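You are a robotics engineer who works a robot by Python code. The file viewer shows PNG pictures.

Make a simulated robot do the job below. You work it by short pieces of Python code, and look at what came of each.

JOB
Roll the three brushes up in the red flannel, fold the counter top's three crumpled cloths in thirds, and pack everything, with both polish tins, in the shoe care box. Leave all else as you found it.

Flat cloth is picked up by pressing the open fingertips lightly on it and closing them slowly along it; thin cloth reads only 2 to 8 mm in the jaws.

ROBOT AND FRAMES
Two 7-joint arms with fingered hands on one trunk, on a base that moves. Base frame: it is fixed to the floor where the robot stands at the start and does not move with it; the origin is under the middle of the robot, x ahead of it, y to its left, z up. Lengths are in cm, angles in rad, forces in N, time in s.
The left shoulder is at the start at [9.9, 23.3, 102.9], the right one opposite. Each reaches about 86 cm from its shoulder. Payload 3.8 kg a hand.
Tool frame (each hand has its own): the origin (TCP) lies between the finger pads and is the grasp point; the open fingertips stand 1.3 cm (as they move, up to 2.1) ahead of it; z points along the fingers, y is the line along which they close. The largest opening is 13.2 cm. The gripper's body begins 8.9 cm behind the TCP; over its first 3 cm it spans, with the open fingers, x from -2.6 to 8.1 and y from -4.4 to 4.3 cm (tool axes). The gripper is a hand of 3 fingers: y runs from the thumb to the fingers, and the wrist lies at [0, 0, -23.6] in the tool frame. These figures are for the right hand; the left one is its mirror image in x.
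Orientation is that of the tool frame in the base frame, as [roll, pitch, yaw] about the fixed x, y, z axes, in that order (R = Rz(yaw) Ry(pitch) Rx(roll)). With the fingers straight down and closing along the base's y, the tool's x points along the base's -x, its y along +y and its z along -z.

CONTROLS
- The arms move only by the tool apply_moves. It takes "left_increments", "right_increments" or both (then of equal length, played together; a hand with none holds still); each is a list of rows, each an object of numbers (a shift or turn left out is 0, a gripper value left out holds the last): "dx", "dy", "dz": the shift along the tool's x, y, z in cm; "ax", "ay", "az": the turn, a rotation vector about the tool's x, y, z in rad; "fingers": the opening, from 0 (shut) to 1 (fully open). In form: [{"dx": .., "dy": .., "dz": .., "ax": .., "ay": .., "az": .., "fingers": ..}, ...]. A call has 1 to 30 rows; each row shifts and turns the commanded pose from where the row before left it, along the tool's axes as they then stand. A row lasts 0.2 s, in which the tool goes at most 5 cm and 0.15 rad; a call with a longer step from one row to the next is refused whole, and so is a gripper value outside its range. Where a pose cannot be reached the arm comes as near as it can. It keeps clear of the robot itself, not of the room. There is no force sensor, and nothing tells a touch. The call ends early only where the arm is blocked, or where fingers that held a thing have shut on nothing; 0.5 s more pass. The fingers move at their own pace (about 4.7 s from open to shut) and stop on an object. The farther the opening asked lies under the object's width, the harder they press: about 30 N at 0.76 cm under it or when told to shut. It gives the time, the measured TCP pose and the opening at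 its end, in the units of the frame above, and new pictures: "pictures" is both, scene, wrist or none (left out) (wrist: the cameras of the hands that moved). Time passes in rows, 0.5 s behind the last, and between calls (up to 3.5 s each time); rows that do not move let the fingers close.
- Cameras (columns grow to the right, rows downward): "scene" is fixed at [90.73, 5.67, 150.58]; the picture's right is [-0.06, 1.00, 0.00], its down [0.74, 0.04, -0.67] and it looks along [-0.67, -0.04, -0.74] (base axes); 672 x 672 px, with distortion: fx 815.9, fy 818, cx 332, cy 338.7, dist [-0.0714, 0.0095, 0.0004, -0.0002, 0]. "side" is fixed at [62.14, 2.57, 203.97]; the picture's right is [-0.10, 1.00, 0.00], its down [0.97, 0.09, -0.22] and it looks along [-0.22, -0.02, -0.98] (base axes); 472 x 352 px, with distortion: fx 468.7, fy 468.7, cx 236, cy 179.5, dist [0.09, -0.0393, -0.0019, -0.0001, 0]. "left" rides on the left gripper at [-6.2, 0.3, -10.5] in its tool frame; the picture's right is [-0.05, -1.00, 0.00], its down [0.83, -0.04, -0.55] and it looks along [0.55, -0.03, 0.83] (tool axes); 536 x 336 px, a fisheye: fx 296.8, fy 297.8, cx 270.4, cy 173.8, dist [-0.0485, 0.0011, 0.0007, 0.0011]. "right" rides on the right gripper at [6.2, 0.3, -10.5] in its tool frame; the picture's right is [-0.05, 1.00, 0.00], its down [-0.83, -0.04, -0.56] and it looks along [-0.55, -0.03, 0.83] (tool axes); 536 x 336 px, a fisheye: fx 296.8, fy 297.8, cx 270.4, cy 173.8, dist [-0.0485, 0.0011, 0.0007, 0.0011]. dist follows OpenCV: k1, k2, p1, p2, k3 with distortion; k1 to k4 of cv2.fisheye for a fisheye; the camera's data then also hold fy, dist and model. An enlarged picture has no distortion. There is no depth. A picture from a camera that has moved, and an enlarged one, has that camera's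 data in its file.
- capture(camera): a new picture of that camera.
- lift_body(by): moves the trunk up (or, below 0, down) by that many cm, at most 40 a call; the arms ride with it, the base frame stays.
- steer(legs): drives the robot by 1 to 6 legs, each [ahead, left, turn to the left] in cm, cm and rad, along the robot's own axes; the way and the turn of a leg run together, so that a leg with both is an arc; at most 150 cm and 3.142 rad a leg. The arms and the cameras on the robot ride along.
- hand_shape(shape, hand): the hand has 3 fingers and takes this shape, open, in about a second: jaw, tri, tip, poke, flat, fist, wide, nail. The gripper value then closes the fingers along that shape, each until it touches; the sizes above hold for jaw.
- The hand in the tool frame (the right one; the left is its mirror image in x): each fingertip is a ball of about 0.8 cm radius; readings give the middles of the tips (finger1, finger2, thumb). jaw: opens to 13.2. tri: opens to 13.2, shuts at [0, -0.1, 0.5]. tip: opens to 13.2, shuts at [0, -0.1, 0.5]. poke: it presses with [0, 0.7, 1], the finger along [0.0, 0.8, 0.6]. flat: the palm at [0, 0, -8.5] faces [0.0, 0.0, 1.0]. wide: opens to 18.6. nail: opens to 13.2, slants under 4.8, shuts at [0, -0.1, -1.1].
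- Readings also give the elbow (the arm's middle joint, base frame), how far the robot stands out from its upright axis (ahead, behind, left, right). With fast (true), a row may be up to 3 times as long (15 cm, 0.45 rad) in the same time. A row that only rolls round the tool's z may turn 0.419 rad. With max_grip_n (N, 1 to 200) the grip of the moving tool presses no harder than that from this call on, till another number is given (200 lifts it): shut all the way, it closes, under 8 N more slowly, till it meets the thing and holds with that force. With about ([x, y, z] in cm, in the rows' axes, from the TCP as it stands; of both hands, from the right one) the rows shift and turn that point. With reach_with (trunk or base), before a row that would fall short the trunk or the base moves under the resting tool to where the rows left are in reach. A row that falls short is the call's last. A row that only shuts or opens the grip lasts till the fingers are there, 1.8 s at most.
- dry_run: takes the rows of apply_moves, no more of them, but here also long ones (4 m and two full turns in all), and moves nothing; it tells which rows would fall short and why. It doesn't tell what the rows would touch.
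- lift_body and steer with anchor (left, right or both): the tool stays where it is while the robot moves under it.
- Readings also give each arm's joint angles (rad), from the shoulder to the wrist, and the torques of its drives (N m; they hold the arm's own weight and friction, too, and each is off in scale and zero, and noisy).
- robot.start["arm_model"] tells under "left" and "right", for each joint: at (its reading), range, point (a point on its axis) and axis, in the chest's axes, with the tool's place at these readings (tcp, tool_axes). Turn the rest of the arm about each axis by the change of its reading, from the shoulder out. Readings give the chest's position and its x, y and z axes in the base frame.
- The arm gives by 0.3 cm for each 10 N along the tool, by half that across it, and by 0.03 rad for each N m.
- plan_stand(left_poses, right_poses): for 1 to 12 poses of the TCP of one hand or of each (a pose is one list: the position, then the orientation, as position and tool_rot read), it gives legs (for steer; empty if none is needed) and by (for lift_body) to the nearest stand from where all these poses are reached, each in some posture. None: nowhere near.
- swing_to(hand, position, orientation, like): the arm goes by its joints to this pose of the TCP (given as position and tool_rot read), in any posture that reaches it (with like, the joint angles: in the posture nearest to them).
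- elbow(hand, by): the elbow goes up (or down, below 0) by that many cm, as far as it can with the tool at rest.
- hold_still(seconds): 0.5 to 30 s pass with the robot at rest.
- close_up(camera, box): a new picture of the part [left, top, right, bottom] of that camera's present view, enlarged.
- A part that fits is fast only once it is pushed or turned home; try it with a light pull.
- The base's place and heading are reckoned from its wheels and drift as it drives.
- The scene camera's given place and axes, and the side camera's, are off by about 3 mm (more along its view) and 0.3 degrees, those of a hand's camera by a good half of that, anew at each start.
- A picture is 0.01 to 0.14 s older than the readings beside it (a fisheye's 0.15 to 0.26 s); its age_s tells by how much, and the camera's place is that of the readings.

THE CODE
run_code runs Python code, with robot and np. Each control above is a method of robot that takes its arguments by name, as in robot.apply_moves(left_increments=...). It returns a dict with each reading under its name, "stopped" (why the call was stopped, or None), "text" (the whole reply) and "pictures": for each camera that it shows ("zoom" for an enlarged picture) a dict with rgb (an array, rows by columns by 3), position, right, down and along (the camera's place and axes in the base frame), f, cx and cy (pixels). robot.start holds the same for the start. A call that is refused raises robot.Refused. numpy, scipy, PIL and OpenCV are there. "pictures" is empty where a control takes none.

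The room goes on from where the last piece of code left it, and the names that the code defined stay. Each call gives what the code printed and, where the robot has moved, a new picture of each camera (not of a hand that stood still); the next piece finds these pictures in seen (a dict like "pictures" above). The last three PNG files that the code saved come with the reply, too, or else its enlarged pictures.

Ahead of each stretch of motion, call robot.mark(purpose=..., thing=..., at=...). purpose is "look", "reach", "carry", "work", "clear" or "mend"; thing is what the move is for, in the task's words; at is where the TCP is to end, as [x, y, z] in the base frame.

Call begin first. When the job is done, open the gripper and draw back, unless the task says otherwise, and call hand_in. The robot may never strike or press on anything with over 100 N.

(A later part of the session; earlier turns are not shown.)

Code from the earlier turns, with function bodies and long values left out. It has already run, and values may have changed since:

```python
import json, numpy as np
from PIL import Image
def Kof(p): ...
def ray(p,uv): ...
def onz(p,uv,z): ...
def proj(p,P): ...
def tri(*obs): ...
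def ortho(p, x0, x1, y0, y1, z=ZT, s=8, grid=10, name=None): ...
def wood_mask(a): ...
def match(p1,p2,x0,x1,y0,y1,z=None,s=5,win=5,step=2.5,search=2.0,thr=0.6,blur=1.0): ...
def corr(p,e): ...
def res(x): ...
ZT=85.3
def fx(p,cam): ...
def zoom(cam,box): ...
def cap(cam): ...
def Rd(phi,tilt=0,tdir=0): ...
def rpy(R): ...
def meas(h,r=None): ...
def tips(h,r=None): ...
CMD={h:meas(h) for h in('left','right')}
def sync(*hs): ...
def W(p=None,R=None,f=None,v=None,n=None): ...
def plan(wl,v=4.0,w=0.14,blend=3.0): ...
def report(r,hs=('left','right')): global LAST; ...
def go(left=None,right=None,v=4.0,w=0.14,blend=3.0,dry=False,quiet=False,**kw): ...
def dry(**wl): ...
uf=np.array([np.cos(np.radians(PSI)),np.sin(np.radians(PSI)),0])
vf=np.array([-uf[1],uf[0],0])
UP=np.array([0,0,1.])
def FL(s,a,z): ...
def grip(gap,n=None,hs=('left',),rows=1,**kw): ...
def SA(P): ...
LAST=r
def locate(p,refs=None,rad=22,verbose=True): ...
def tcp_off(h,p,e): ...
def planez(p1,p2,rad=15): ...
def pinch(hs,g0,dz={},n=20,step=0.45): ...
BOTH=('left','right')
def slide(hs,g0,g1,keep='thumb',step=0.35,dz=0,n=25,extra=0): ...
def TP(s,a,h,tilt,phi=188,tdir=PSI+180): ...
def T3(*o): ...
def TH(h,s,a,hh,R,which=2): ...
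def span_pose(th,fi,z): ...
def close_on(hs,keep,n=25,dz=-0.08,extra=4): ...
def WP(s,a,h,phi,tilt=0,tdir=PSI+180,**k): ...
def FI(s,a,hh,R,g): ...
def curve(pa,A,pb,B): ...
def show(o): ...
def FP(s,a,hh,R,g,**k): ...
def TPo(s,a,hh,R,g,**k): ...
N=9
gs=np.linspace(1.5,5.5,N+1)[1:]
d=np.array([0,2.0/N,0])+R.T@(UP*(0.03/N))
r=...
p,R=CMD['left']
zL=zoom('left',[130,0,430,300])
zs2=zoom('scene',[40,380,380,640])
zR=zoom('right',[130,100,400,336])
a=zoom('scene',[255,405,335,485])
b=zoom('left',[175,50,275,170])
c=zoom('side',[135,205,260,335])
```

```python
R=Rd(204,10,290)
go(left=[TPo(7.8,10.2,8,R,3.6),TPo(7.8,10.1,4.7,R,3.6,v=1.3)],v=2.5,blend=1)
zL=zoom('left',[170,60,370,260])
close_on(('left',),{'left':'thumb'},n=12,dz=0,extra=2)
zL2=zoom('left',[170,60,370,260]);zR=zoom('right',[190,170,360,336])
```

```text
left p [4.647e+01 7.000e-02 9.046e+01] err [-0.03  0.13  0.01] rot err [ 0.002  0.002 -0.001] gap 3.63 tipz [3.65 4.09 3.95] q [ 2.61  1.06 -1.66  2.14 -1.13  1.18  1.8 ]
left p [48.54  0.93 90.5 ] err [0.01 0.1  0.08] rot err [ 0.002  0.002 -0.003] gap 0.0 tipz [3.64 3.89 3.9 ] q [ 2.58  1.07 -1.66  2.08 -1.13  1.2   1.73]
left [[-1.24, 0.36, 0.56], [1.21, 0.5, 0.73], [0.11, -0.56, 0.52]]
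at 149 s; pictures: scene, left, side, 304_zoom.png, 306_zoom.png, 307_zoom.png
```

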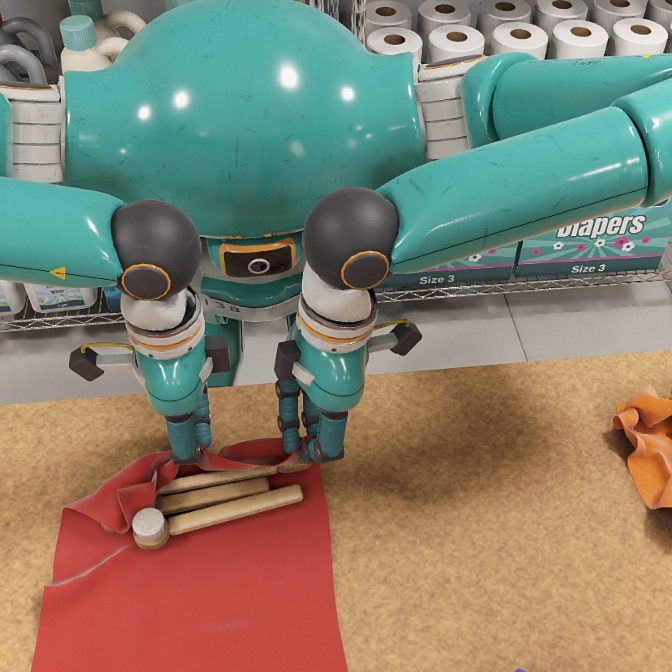

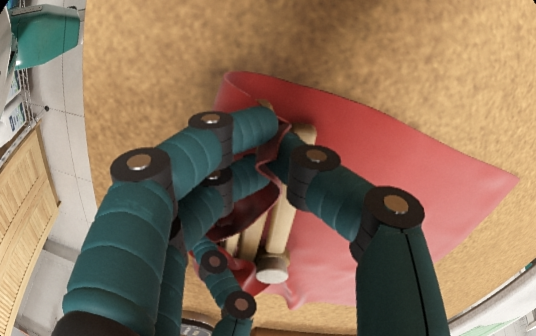

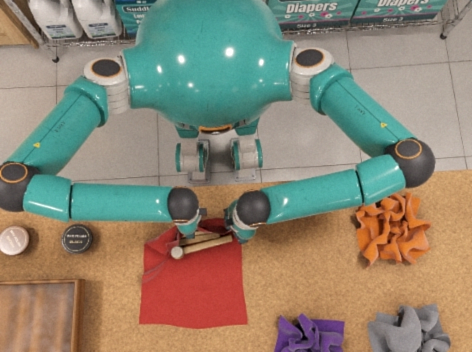

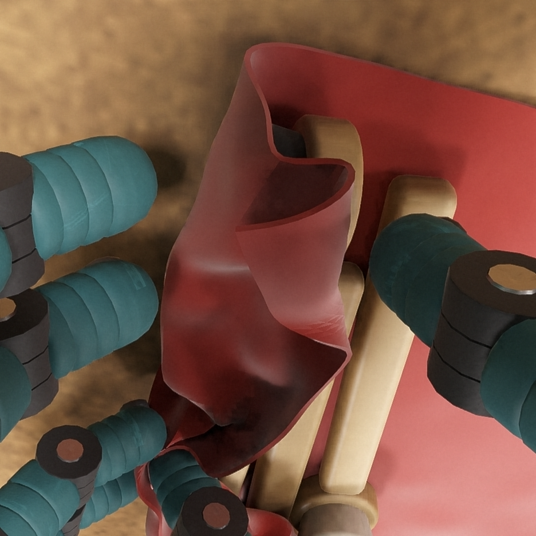

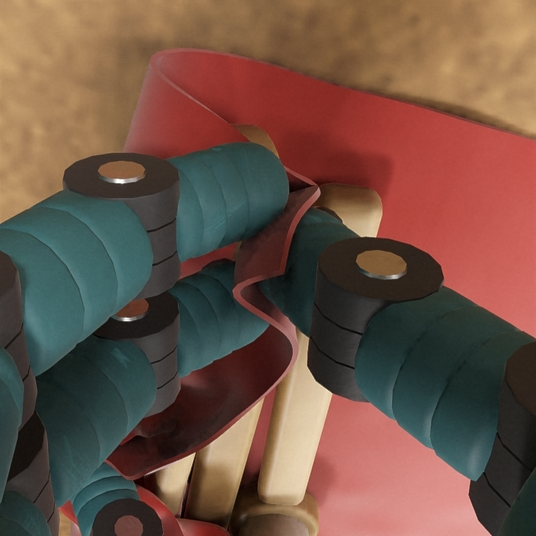

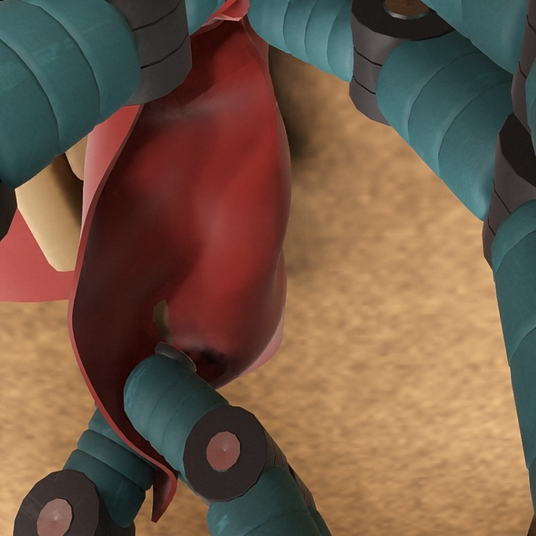

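```python
robot.mark(purpose='mend',thing='three brushes: square them with the flannel',at=list(FL(9,-4.3,88.5)))
p,R0=CMD['right'];R=Rd(192,25,192)
go(left=[W(CMD['left'][0]+1.6*UP-0.5*uf+0.5*vf,n=4),W(),W(),W()],
   right=[W(p+0.7*R0[:,1]+.3*UP,f=2.2),W(p+0.7*R0[:,1]+4.5*UP-1*vf,v=2.5),TPo(15.6,-4.2,5.5,R,6.0,f=6.0,n=7),TPo(15.6,-4.2,1.3,R,6.0,v=1.5)],v=2.5,blend=1.5)
zR=zoom('right',[100,0,400,300]);zL=zoom('left',[150,60,430,336]);print([SA(t) for t in tips('right')])
```

```text
left p [47.98  1.33 92.04] err [0.02 0.07 0.02] rot err [ 0.002  0.002 -0.003] gap 0.0 tipz [5.18 5.43 5.44] q [ 2.6   1.09 -1.64  2.08 -1.1   1.23  1.72]
right p [ 55.29 -12.78  88.55] err [-0.07  0.09 -0.07] rot err [-0.003 -0.002  0.008] gap 5.98 tipz [3.62 3.65 0.35] q [ 2.38  0.96 -1.68  1.53  2.27 -1.69 -2.2 ]
[array([ 8.66, -5.85, 89.72]), array([ 8.43, -3.47, 89.75]), array([15.53, -4.11, 86.45])]
at 151 s; pictures: scene, right, left, side, 310_zoom.png, 311_zoom.png
```

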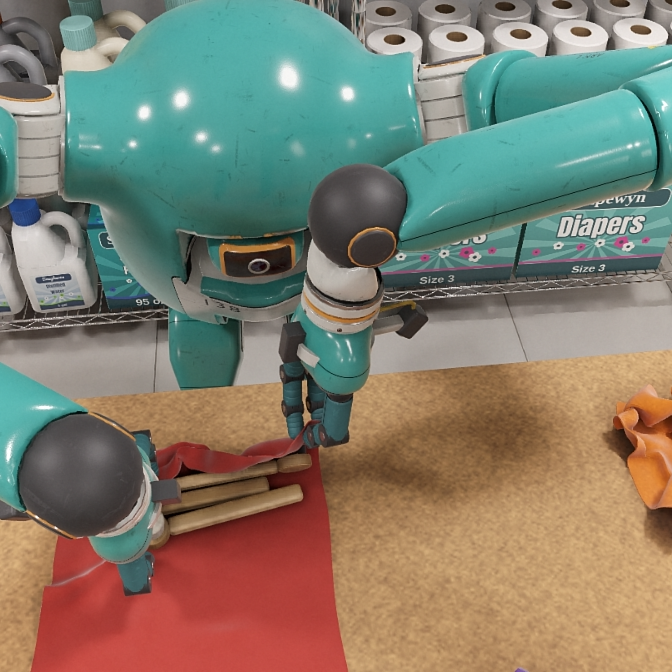

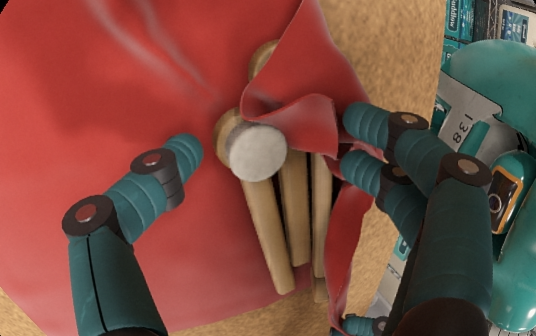

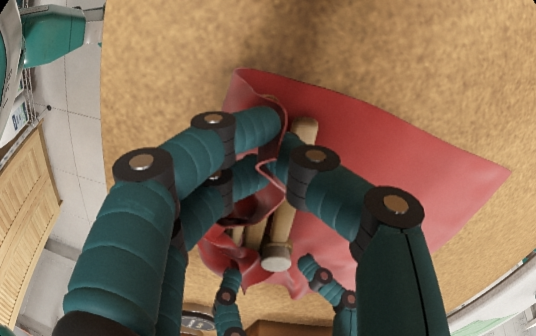

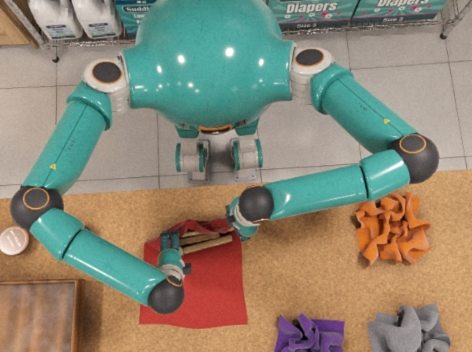

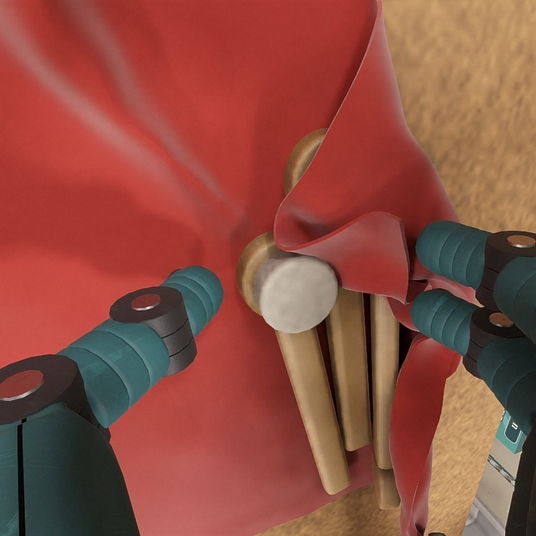

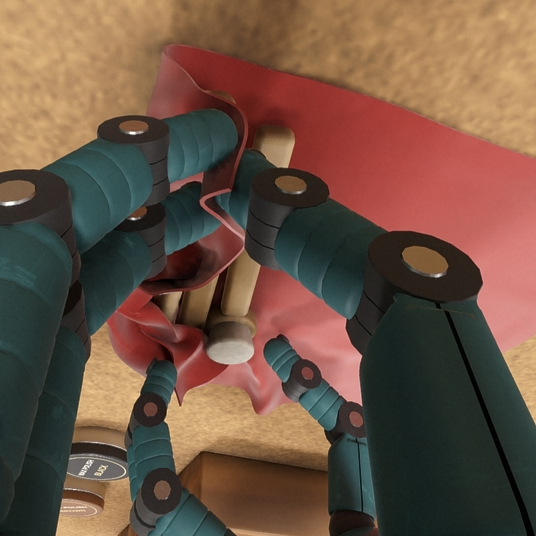

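```python
go(right=[TPo(14.7,-4.45,1.3,R,6.0,v=1),TPo(12.1,-4.7,1.3,R,6.0,v=.9)],blend=0)
zR=zoom('right',[100,0,400,300])
robot.mark(purpose='reach',thing='red flannel: right corner of the flap',at=list(FL(9,-7,89)))
go(right=[TPo(13.0,-4.7,3.5,R,6.0,v=2),W(FL(9,-10,ZT+9.5),Rd(188,5,98),4)],v=3,blend=1.5)
zR=zoom('right',[130,20,430,320]);zs2=zoom('scene',[40,380,380,640]);zL=zoom('left',[150,140,350,336])
```

```text
right p [ 51.83 -13.78  88.6 ] err [-0.12  0.05 -0.02] rot err [-0.003 -0.008  0.007] gap 6.01 tipz [3.65 3.67 0.42] q [ 2.4   1.03 -1.68  1.7   2.29 -1.63 -2.11]
right p [ 52.73 -18.65  94.81] err [-0.13  0.15  0.01] rot err [-0.001 -0.004  0.001] gap 4.22 tipz [8.01 8.28 8.35] q [ 2.58  1.4  -1.62  2.07  2.08 -1.48 -1.96]
at 154 s; pictures: scene, right, side, 316_zoom.png, 317_zoom.png, 318_zoom.png
```

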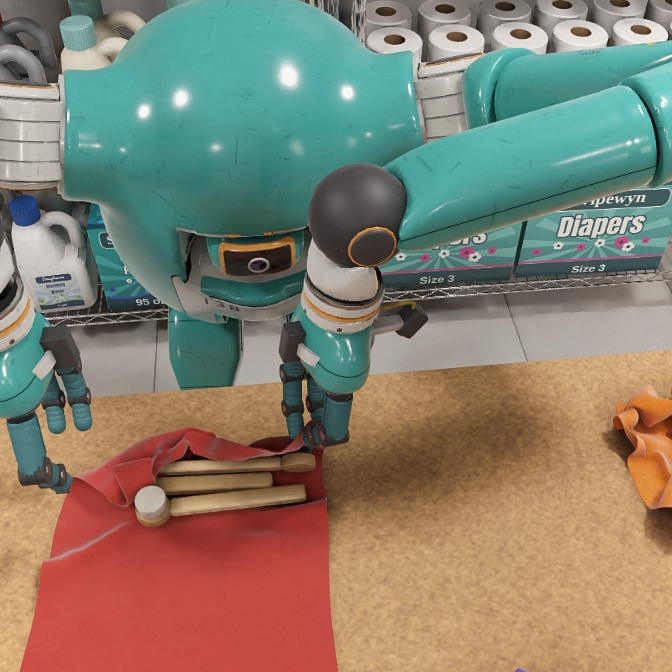

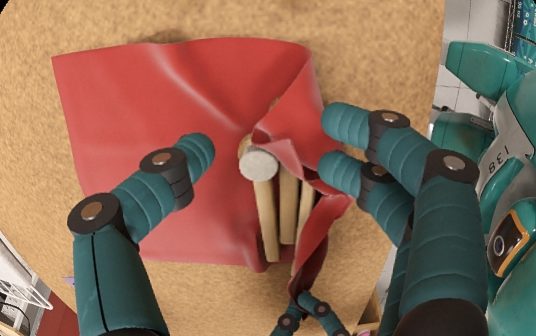

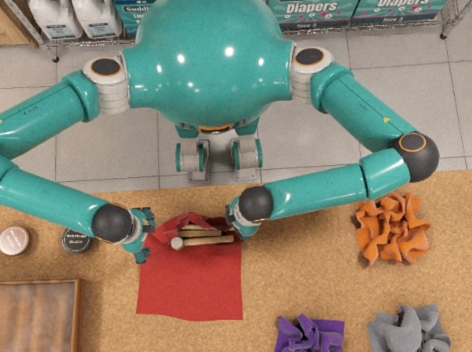

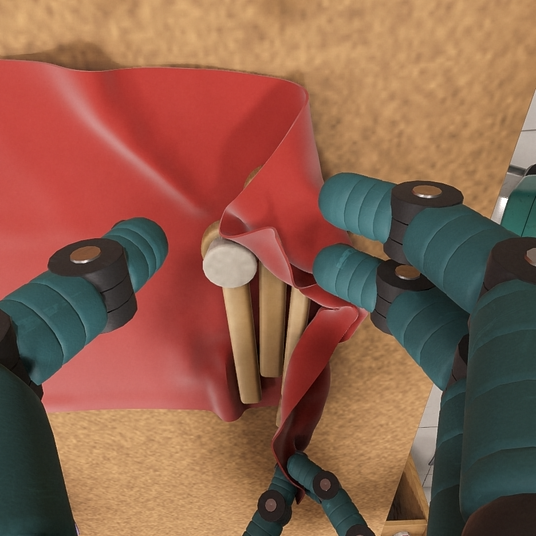

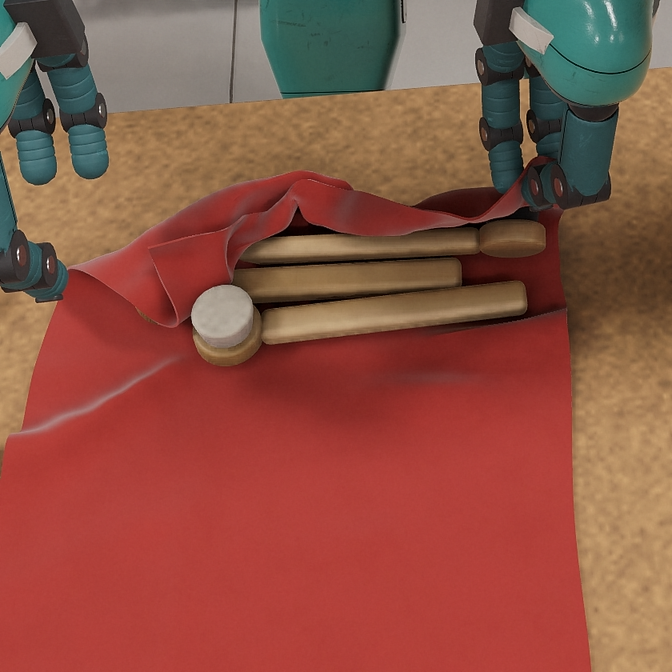

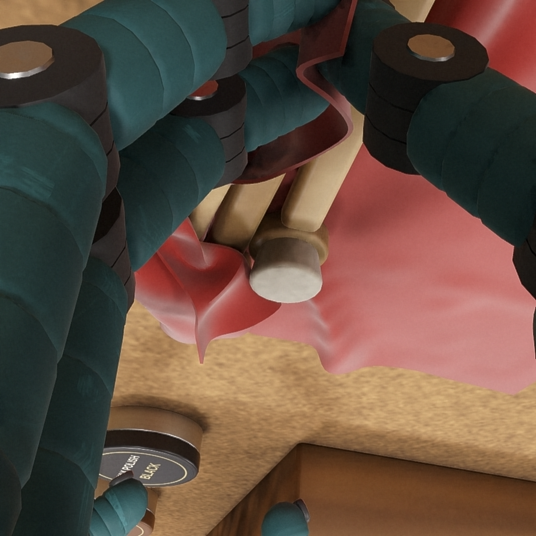

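```python
c=zoom('side',[130,200,260,335]);ortho(c,38,76,-26,10,z=ZT+1.0,s=25,grid=2,name='c.png')
print('corner',T3((zs2,(150,249)),(zR,(273,227)),(zL,(203,363))),'crease end',T3((zs2,(172,326)),(zR,(220,228))),'fold end',T3((zs2,(70,270)),(zR,(307,92))))
print('edge');show(curve(zs2,[(180,241),(210,233),(228,229)],zR,[(273,227),(280,248),(293,265),(295,285)]))
print('white',T3((zR,(229,266)),(zs2,(222,310))))
a=zoom('right',[235,105,335,205]);Image.fromarray(a['rgb']).resize((804,804),Image.LANCZOS).save('a.png')
b=zoom('scene',[70,425,200,535]);Image.fromarray(b['rgb']).save('b.png')
```

```text
corner (array([ 7.95, -7.39,  4.64]), [0.4, 0.3, 0.32]) crease end (array([10.41, -6.19,  1.89]), [0.23, 0.23]) fold end (array([  6.11, -11.85,   0.33]), [0.07, 0.07])
edge
   [ 7.33 -5.88  3.84] 0.0
   [ 6.74 -4.62  3.48] 0.0
   [ 6.65 -3.78  3.58] 0.0
white (array([10.04, -3.97,  2.21]), [0.13, 0.13])
at 154 s; pictures: c.png, a.png, b.png
```

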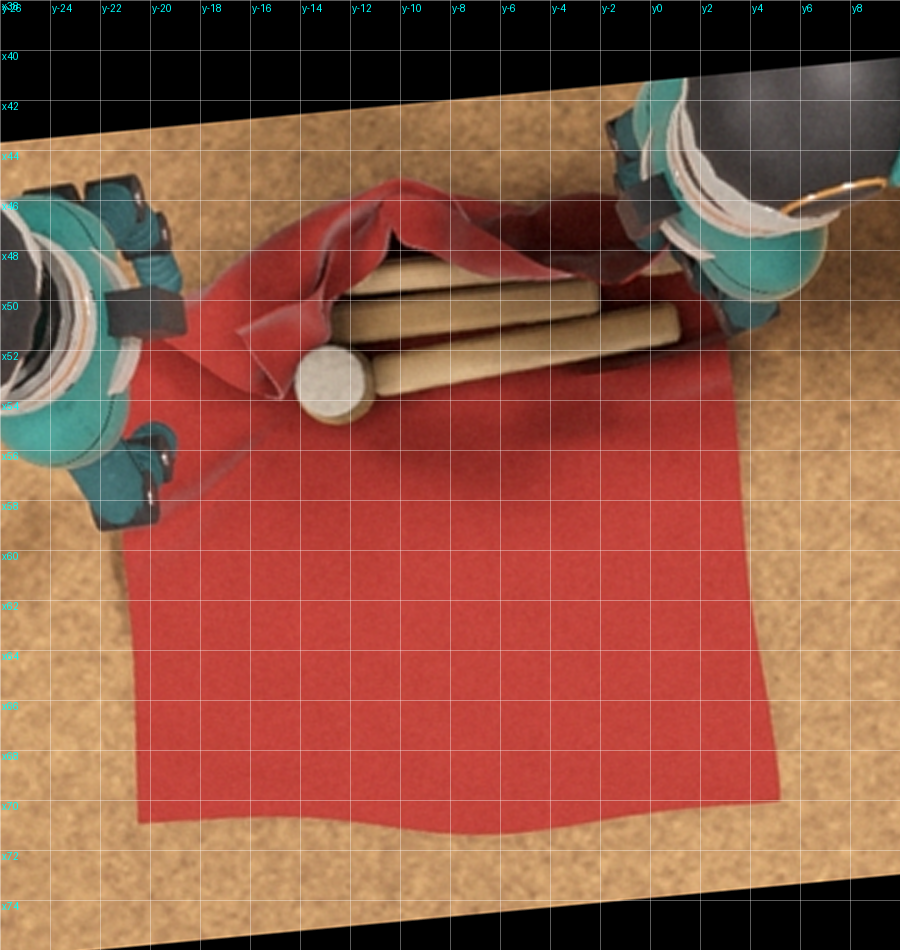

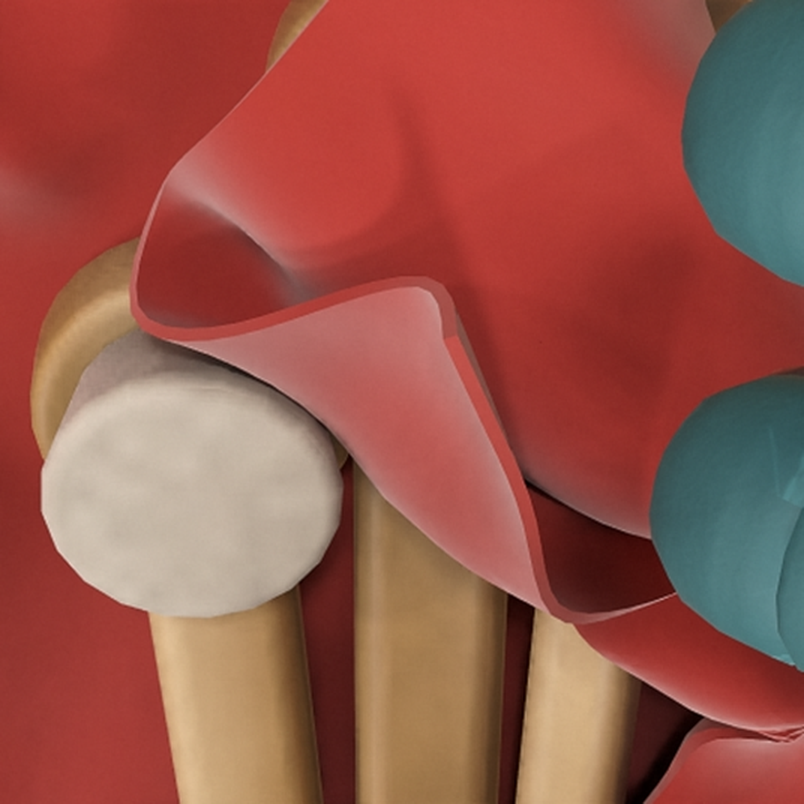

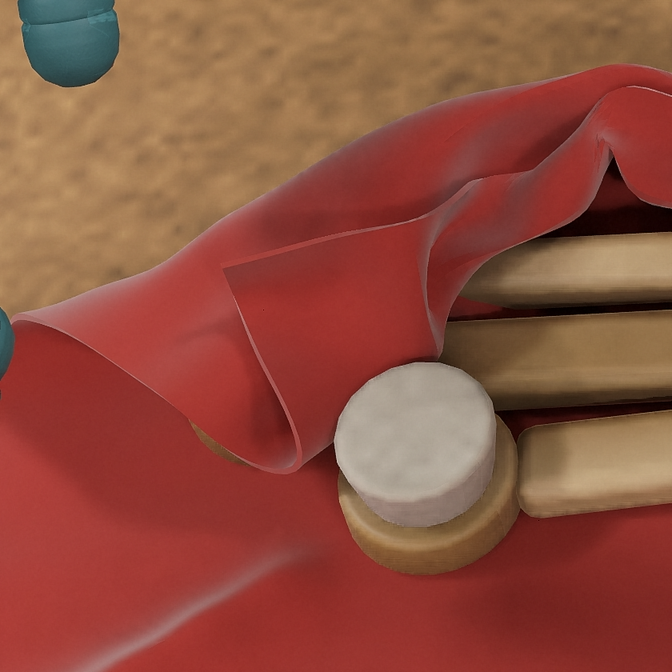

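```python
R=Rd(210,0)
go(right=[TPo(10.5,-5.6,7,R,3.8,f=3.8),TPo(10.5,-5.5,3.6,R,3.8,v=1.2)],v=2.5,blend=1)
zR=zoom('right',[170,60,370,260])
close_on(('right',),{'right':'thumb'},n=12,dz=0,extra=2)
zR2=zoom('right',[170,60,370,260]);zL=zoom('left',[150,140,350,336])
```

```text
right p [ 51.2  -15.49  89.31] err [-0.13  0.04 -0.01] rot err [-0.004 -0.001  0.003] gap 3.75 tipz [2.76 2.74 2.84] q [ 2.49  1.24 -1.62  2.13  1.96 -1.43 -2.17]
right p [ 53.12 -14.38  89.3 ] err [-0.18  0.02 -0.02] rot err [-0.004 -0.001  0.003] gap 0.0 tipz [2.59 2.52 2.64] q [ 2.49  1.19 -1.64  2.04  1.96 -1.42 -2.21]
right [[1.17, 0.61, 0.62], [-1.21, 0.47, 0.68], [-0.07, -0.69, 0.56]]
at 158 s; pictures: scene, right, side, 324_zoom.png, 326_zoom.png, 327_zoom.png
```

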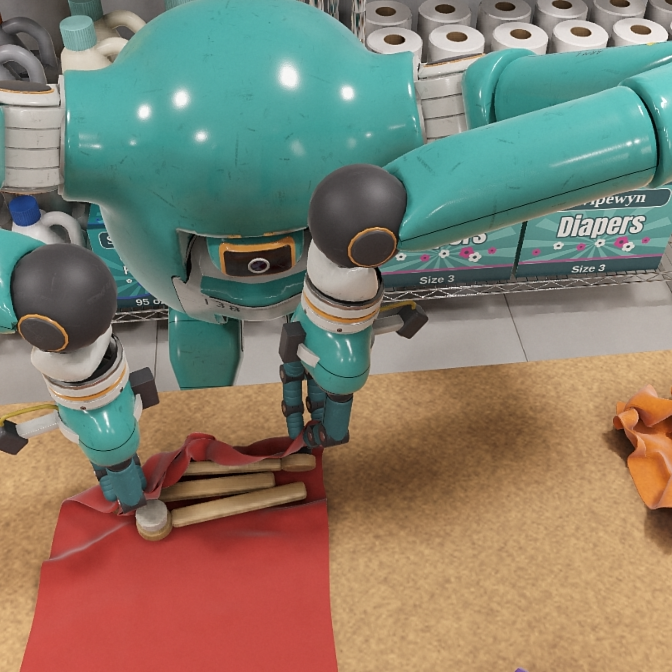

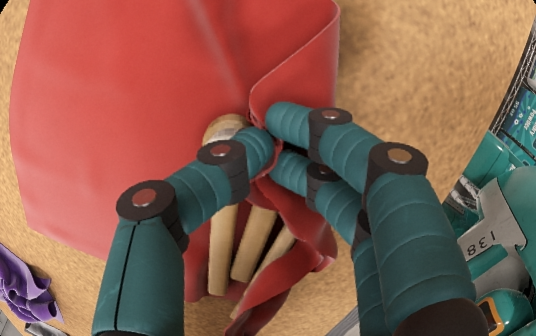

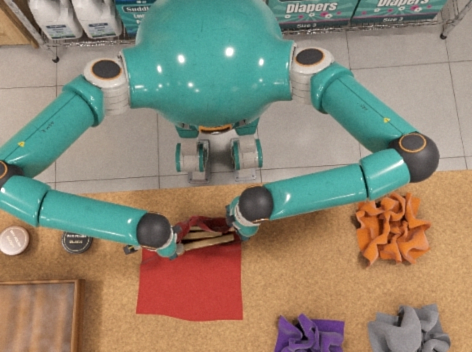

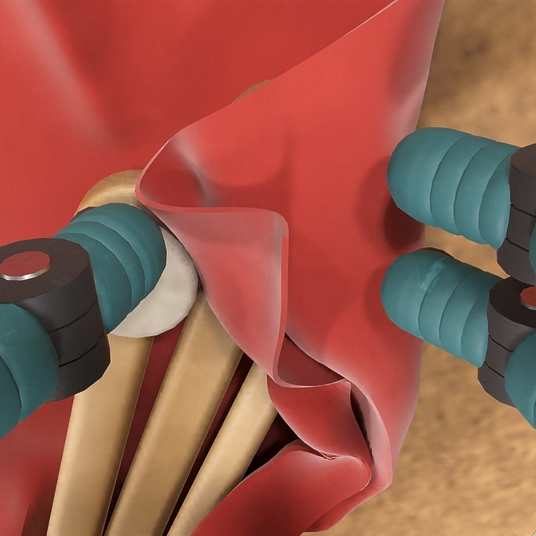

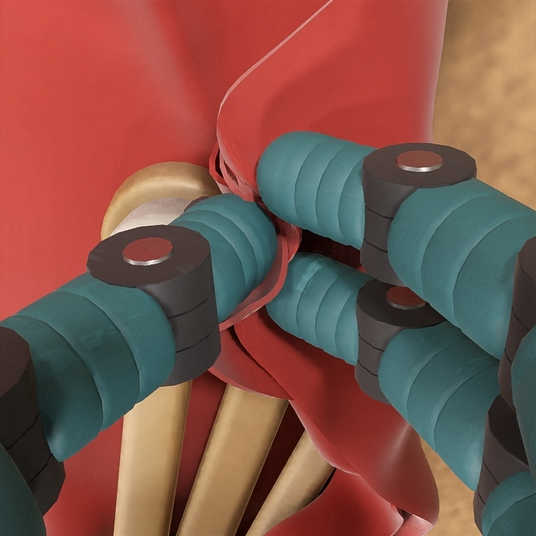

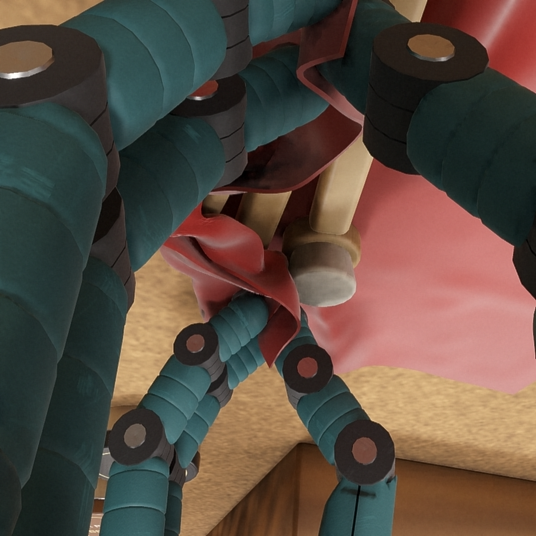

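```python
robot.mark(purpose='work',thing='red flannel: straighten the flap',at=list(FL(7,11,92.5)))
go(left=[WP(6.5,10.8,7.0,196,6,285),WP(6.3,11.2,7.3,186,0)],right=[WP(9,-7.5,7,200,0),WP(7.5,-11.0,8.3,186,0)],v=1.5,blend=1.5)
zR=zoom('right',[130,20,430,320]);zs2=zoom('scene',[40,360,380,620]);zL=zoom('left',[130,20,430,320])
```

```text
left p [47.33  1.94 92.63] err [-0.01  0.1   0.03] rot err [0.002 0.006 0.   ] gap 0.0 tipz [5.93 5.8  6.01] q [ 2.62  0.99 -1.62  2.   -1.06  1.41  1.43]
right p [ 51.42 -19.92  93.62] err [-0.09  0.08  0.02] rot err [ 0.    -0.002  0.009] gap 0.0 tipz [6.93 6.84 7.06] q [ 2.61  1.39 -1.65  2.13  2.05 -1.51 -1.88]
at 160 s; pictures: scene, right, left, side, 330_zoom.png, 331_zoom.png, 332_zoom.png
```

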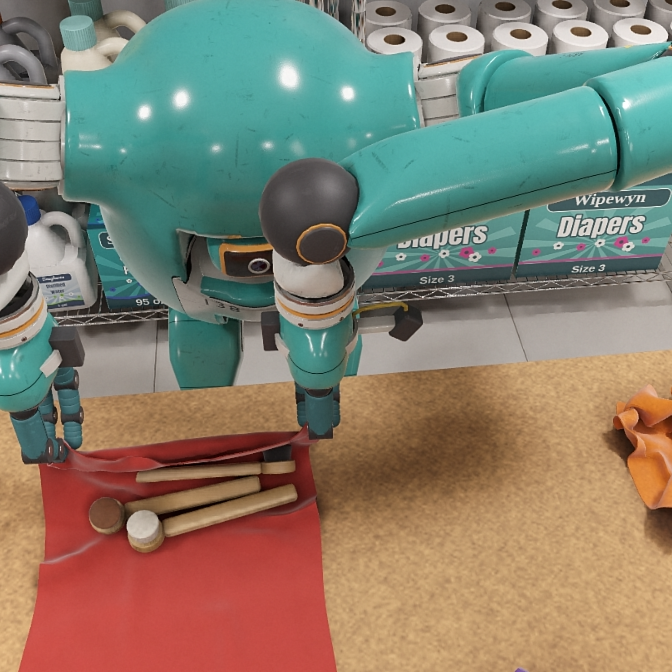

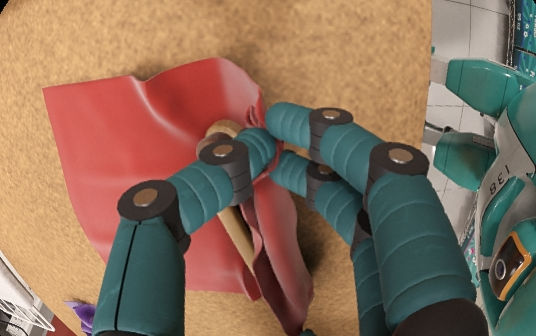

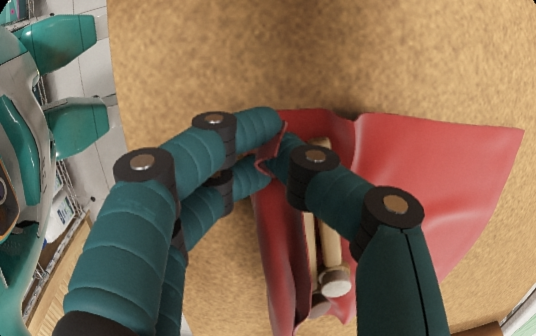

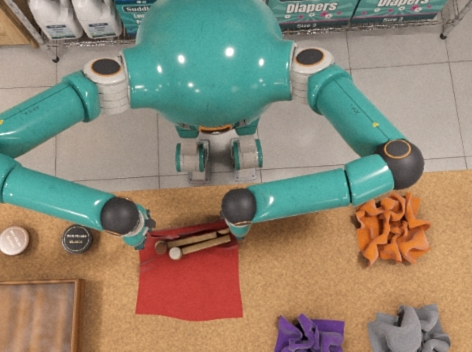

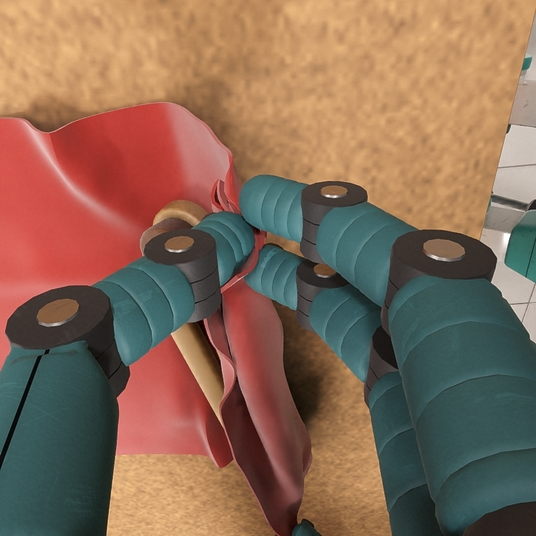

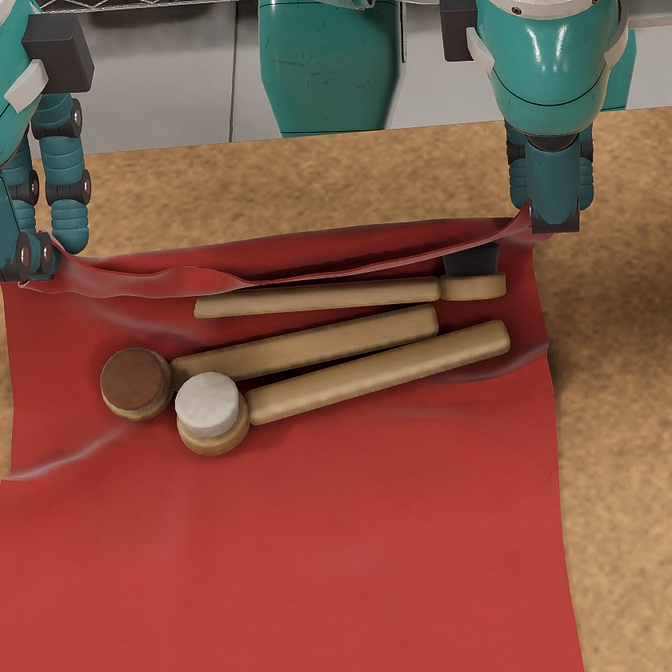

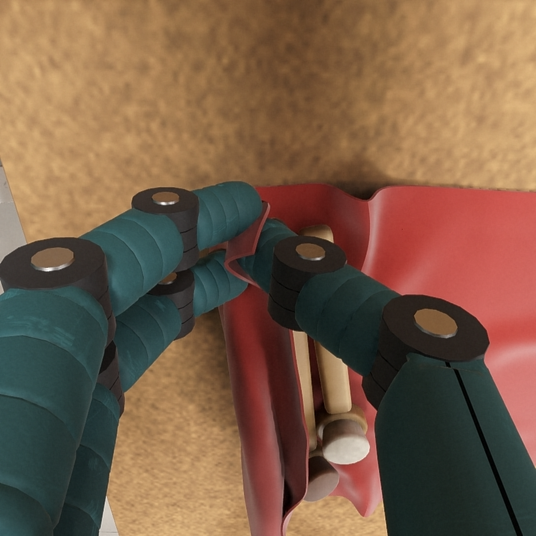

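```python
robot.mark(purpose='work',thing='red flannel: flap over the brushes',at=list(FL(11.5,11,88.2)))
go(left=[WP(8.7,11.1,6.3,190,14),WP(10.7,10.9,4.8,194,28),WP(11.8,10.7,3.0,196,38)],right=[WP(11.2,-11,7.8,190,14),WP(14.3,-10.9,5.7,194,26),WP(15.9,-10.8,3.0,196,35)],v=1.3,w=.1,blend=1.5)
zR=zoom('right',[130,20,430,320]);zd=zoom('side',[130,200,260,300]);zL=zoom('left',[130,20,430,320])
```

```text
left p [52.87  2.2  88.32] err [0.01 0.12 0.02] rot err [0.003 0.006 0.002] gap 0.0 tipz [2.04 1.84 1.46] q [ 2.32  0.69 -1.68  1.18 -0.68  1.83  1.1 ]
right p [ 59.67 -18.56  88.32] err [-0.13  0.11  0.02] rot err [-0.004 -0.001  0.003] gap 0.0 tipz [1.92 2.02 1.45] q [ 2.28  0.95 -1.69  1.22  2.31 -1.91 -2.52]
at 163 s; pictures: scene, right, left, side, 335_zoom.png, 336_zoom.png, 337_zoom.png
```

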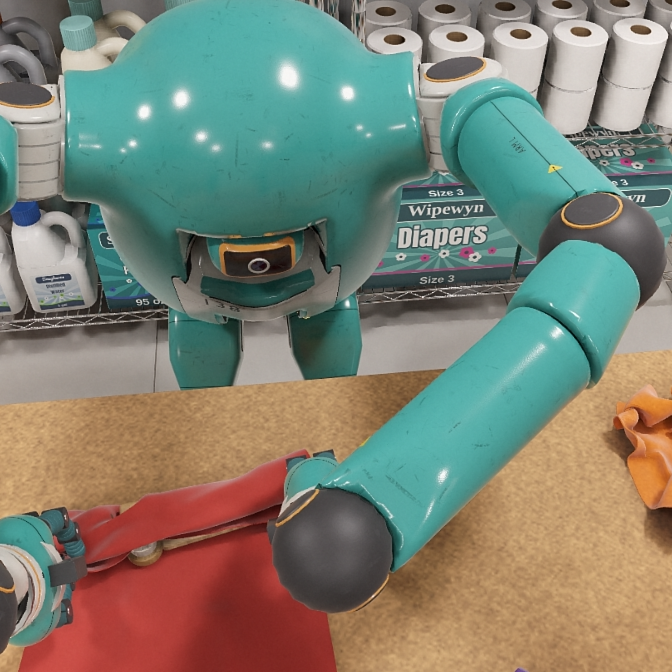

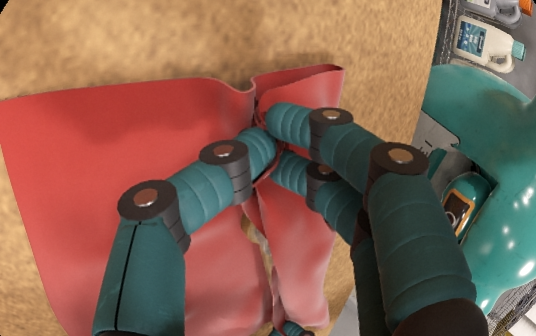

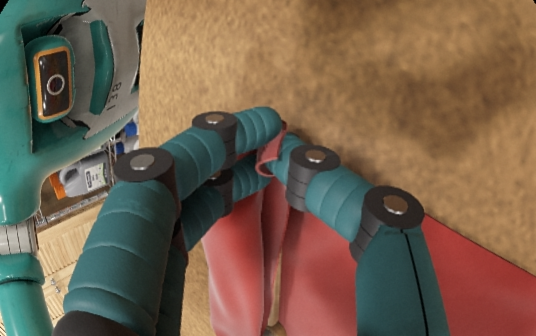

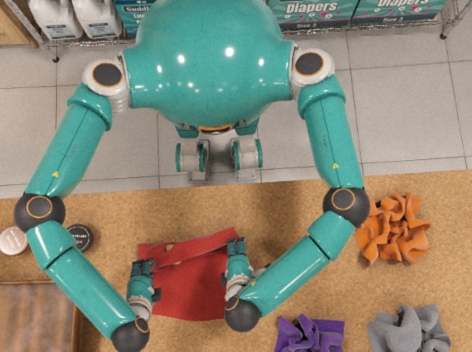

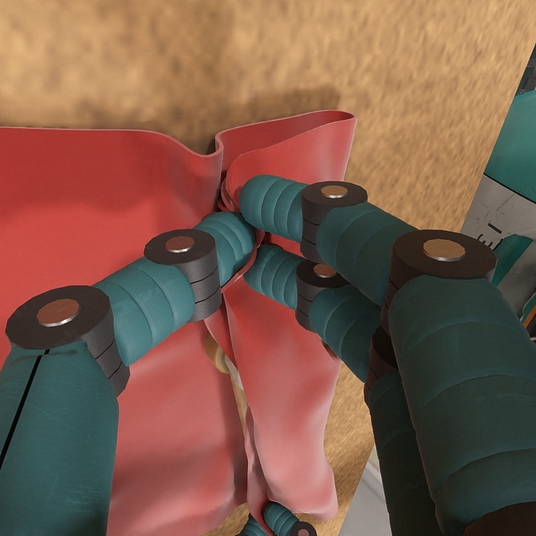

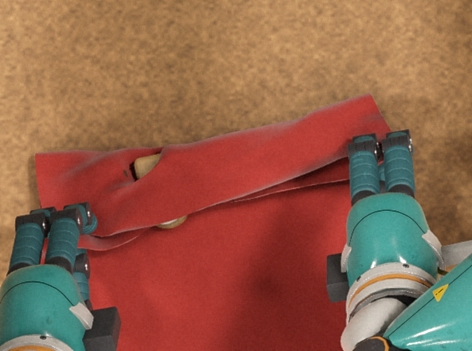

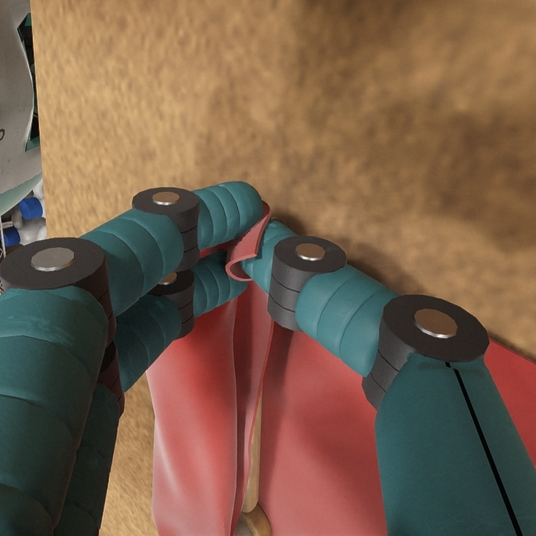

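```python
p=cap('side'); 
z1=zoom('side',[140,100,290,250])
z2=zoom('scene',[60,300,420,660])
```

```text
at 163 s; pictures: 340_zoom.png, 341_zoom.png
```

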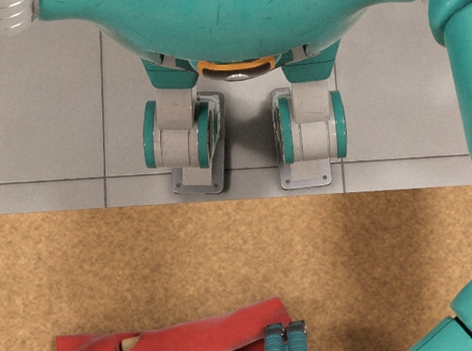

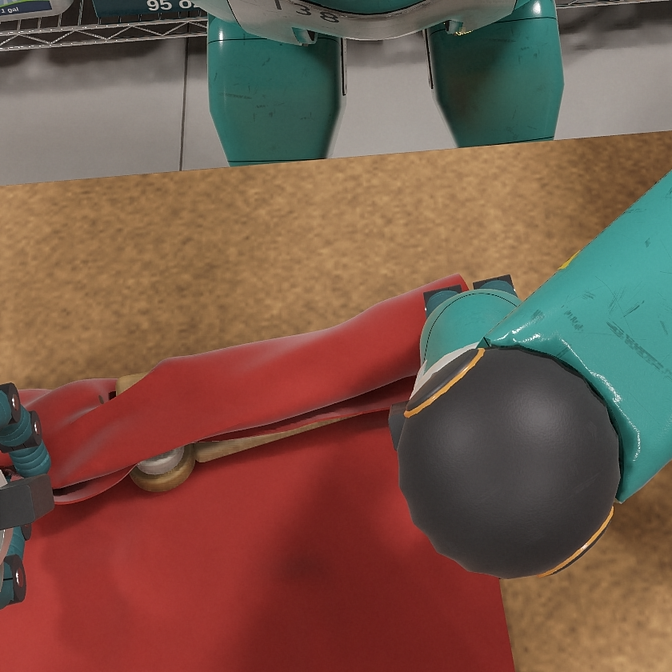

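```python
ps=cap('scene');pd=cap('side');pl=cap('left');pr=cap('right')
Image.fromarray(ps['rgb']).save('a.png')
im=Image.new('RGB',(1072,336*2+20))
im.paste(Image.fromarray(pl['rgb']),(0,0));im.paste(Image.fromarray(pr['rgb']),(536,0))
im.paste(Image.fromarray(pd['rgb']),(0,338))
z=zoom('side',[135,215,235,290]);im.paste(Image.fromarray(z['rgb']),(536,338));im.save('b.png')
z2=zoom('scene',[70,460,220,610]);Image.fromarray(z2['rgb']).save('c.png')
```

```text
at 163 s; pictures: a.png, b.png, c.png
```

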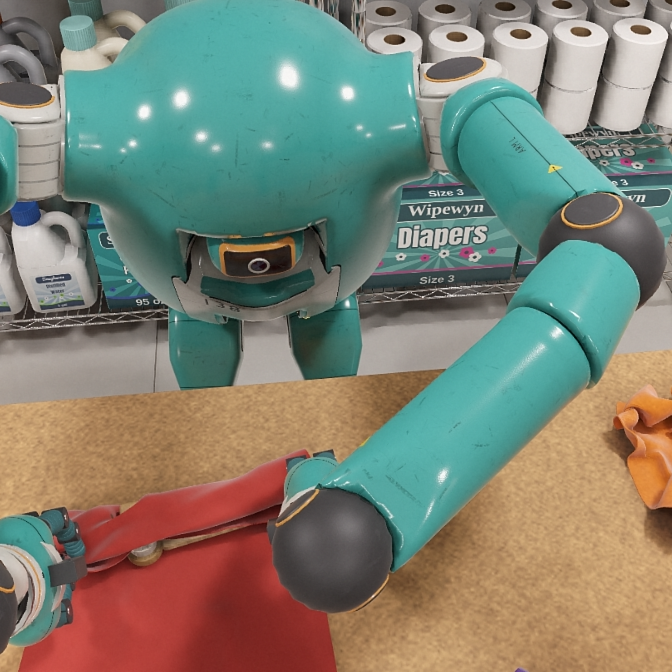

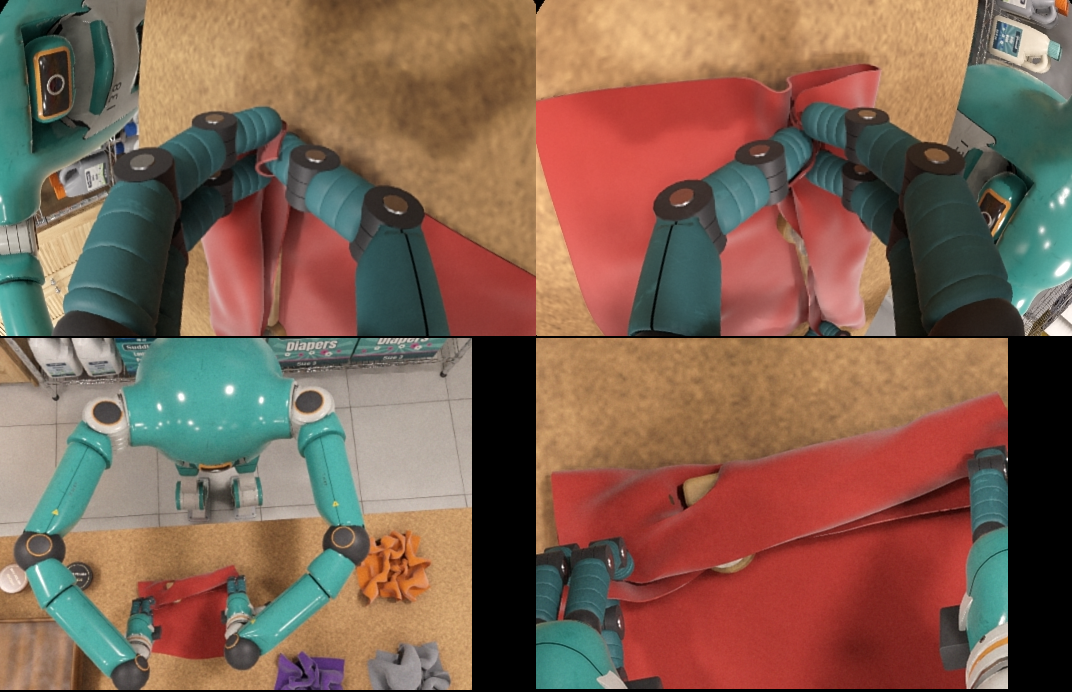

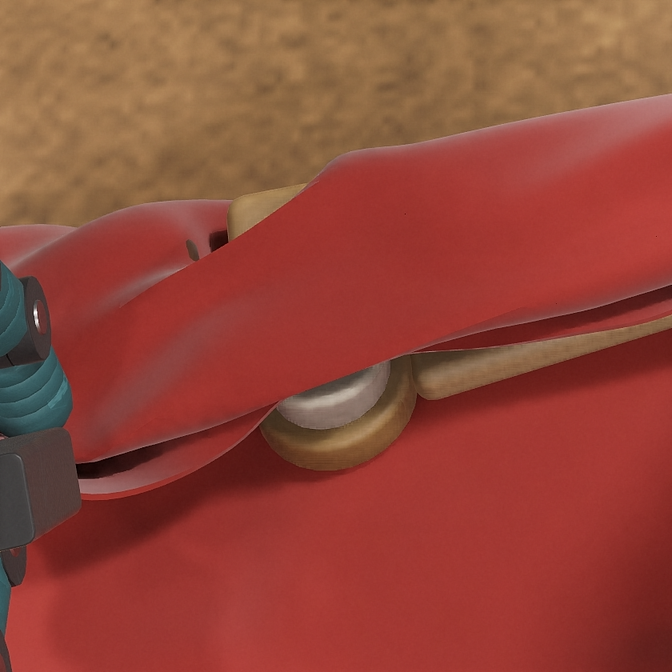

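```python
print(SA(np.array([70.9,-20.5,ZT])),SA(np.array([70,5.2,ZT])))
for h in BOTH: print(h,np.round(LAST[h+'_joints'],2) if h+'_joints' in LAST else [k for k in LAST if k.startswith(h)])
for h in BOTH: print(h,[np.round(j['range'],2).tolist() for j in robot.start['arm_model'][h]['joints']] if 'joints' in robot.start['arm_model'][h] else robot.start['arm_model'][h].keys())
ortho(pd,40,78,-30,15,s=16,grid=5,name='a.png')
```

```text
[ 26.65 -14.1   85.3 ] [29.2  11.49 85.3 ]
left ['left_position', 'left_tool_rot', 'left_finger_gap', 'left_shape', 'left_fingertips', 'left_joint angles', 'left_joint torques', 'left_elbow', "left joints allow a turn about the tool's z of"]
right ['right_position', 'right_tool_rot', 'right_finger_gap', 'right_shape', 'right_fingertips', 'right_joint angles', 'right_joint torques', 'right_elbow', "right joints allow a turn about the tool's z of"]
left dict_keys(['at', 'range', 'point', 'axis', 'slides', 'tcp', 'tool_axes'])
right dict_keys(['at', 'range', 'point', 'axis', 'slides', 'tcp', 'tool_axes'])
at 163 s; pictures: a.png
```

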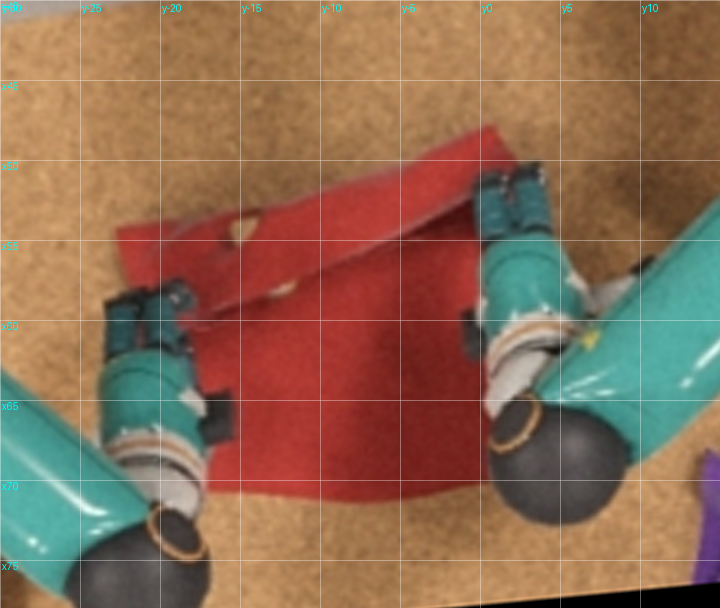

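```python
for h in BOTH: print(h,np.round(LAST[h+'_joint angles'],2),LAST[h+" joints allow a turn about the tool's z of"],np.round(robot.start['arm_model'][h]['range'],2).tolist())
for pl_,pr_ in((92,92),(92,272),(272,92)):
    print(pl_,pr_)
    dry(left=[W([54,2,94],Rd(190,25,188)),W([69,1.2,92],Rd(pl_)),W([69,1.2,86.6]),W([64,-1,103]),W([52,-3,98]),W([43,-4,88])],
        right=[W([61,-18,94],Rd(190,25,188)),W([69,-16.5,92],Rd(pr_)),W([69,-16.5,86.6]),W([64,-14.5,103]),W([55,-16,98]),W([48,-17,88])])
```

```text
left [ 2.32  0.69 -1.68  1.18 -0.68  1.83  1.1 ] [4.189, -2.269] [[-1.15, 2.97], [-0.4, 2.57], [-2.57, 2.57], [0.03, 2.51], [-2.86, 2.86], [-2.01, 2.01], [-3.0, 3.0]]
right [ 2.28  0.95 -1.69  1.22  2.31 -1.91 -2.52] [5.934, -0.524] [[-1.15, 2.97], [-0.4, 2.57], [-2.57, 2.57], [0.03, 2.51], [-2.86, 2.86], [-2.01, 2.01], [-3.0, 3.0]]
92 92
every row is in reach
left fingertips at the last pose, as now bent (base frame): [[44.2, -3.6, 87.4], [41.8, -3.5, 87.3], [43.0, -4.5, 87.5]]
right fingertips at the last pose, as now bent (base frame): [[46.7, -16.5, 87.4], [49.1, -16.4, 87.3], [47.9, -17.7, 87.5]]
92 272
right hand would fall short: row 2, 3, 4, 5, 6 (row 2: joint 6, 7 at its end (1 is at the shoulder); short by 4.1 cm and 0.698 rad; another posture of the arm reaches the last pose; with reach_with the robot looks for a place from which the rows are in reach)
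left fingertips at the last pose, as now bent (base frame): [[44.2, -3.6, 87.4], [41.8, -3.5, 87.3], [43.0, -4.5, 87.5]]
right fingertips at the last pose, as now bent (base frame): [[49.1, -17.4, 87.4], [46.7, -17.5, 87.3], [47.9, -16.3, 87.5]]
272 92
every row is in reach
left fingertips at the last pose, as now bent (base frame): [[41.8, -4.3, 87.4], [44.2, -4.4, 87.3], [43.0, -3.3, 87.5]]
right fingertips at the last pose, as now bent (base frame): [[46.7, -16.5, 87.4], [49.1, -16.4, 87.3], [47.9, -17.7, 87.5]]
at 163 s; pictures: scene, side
```

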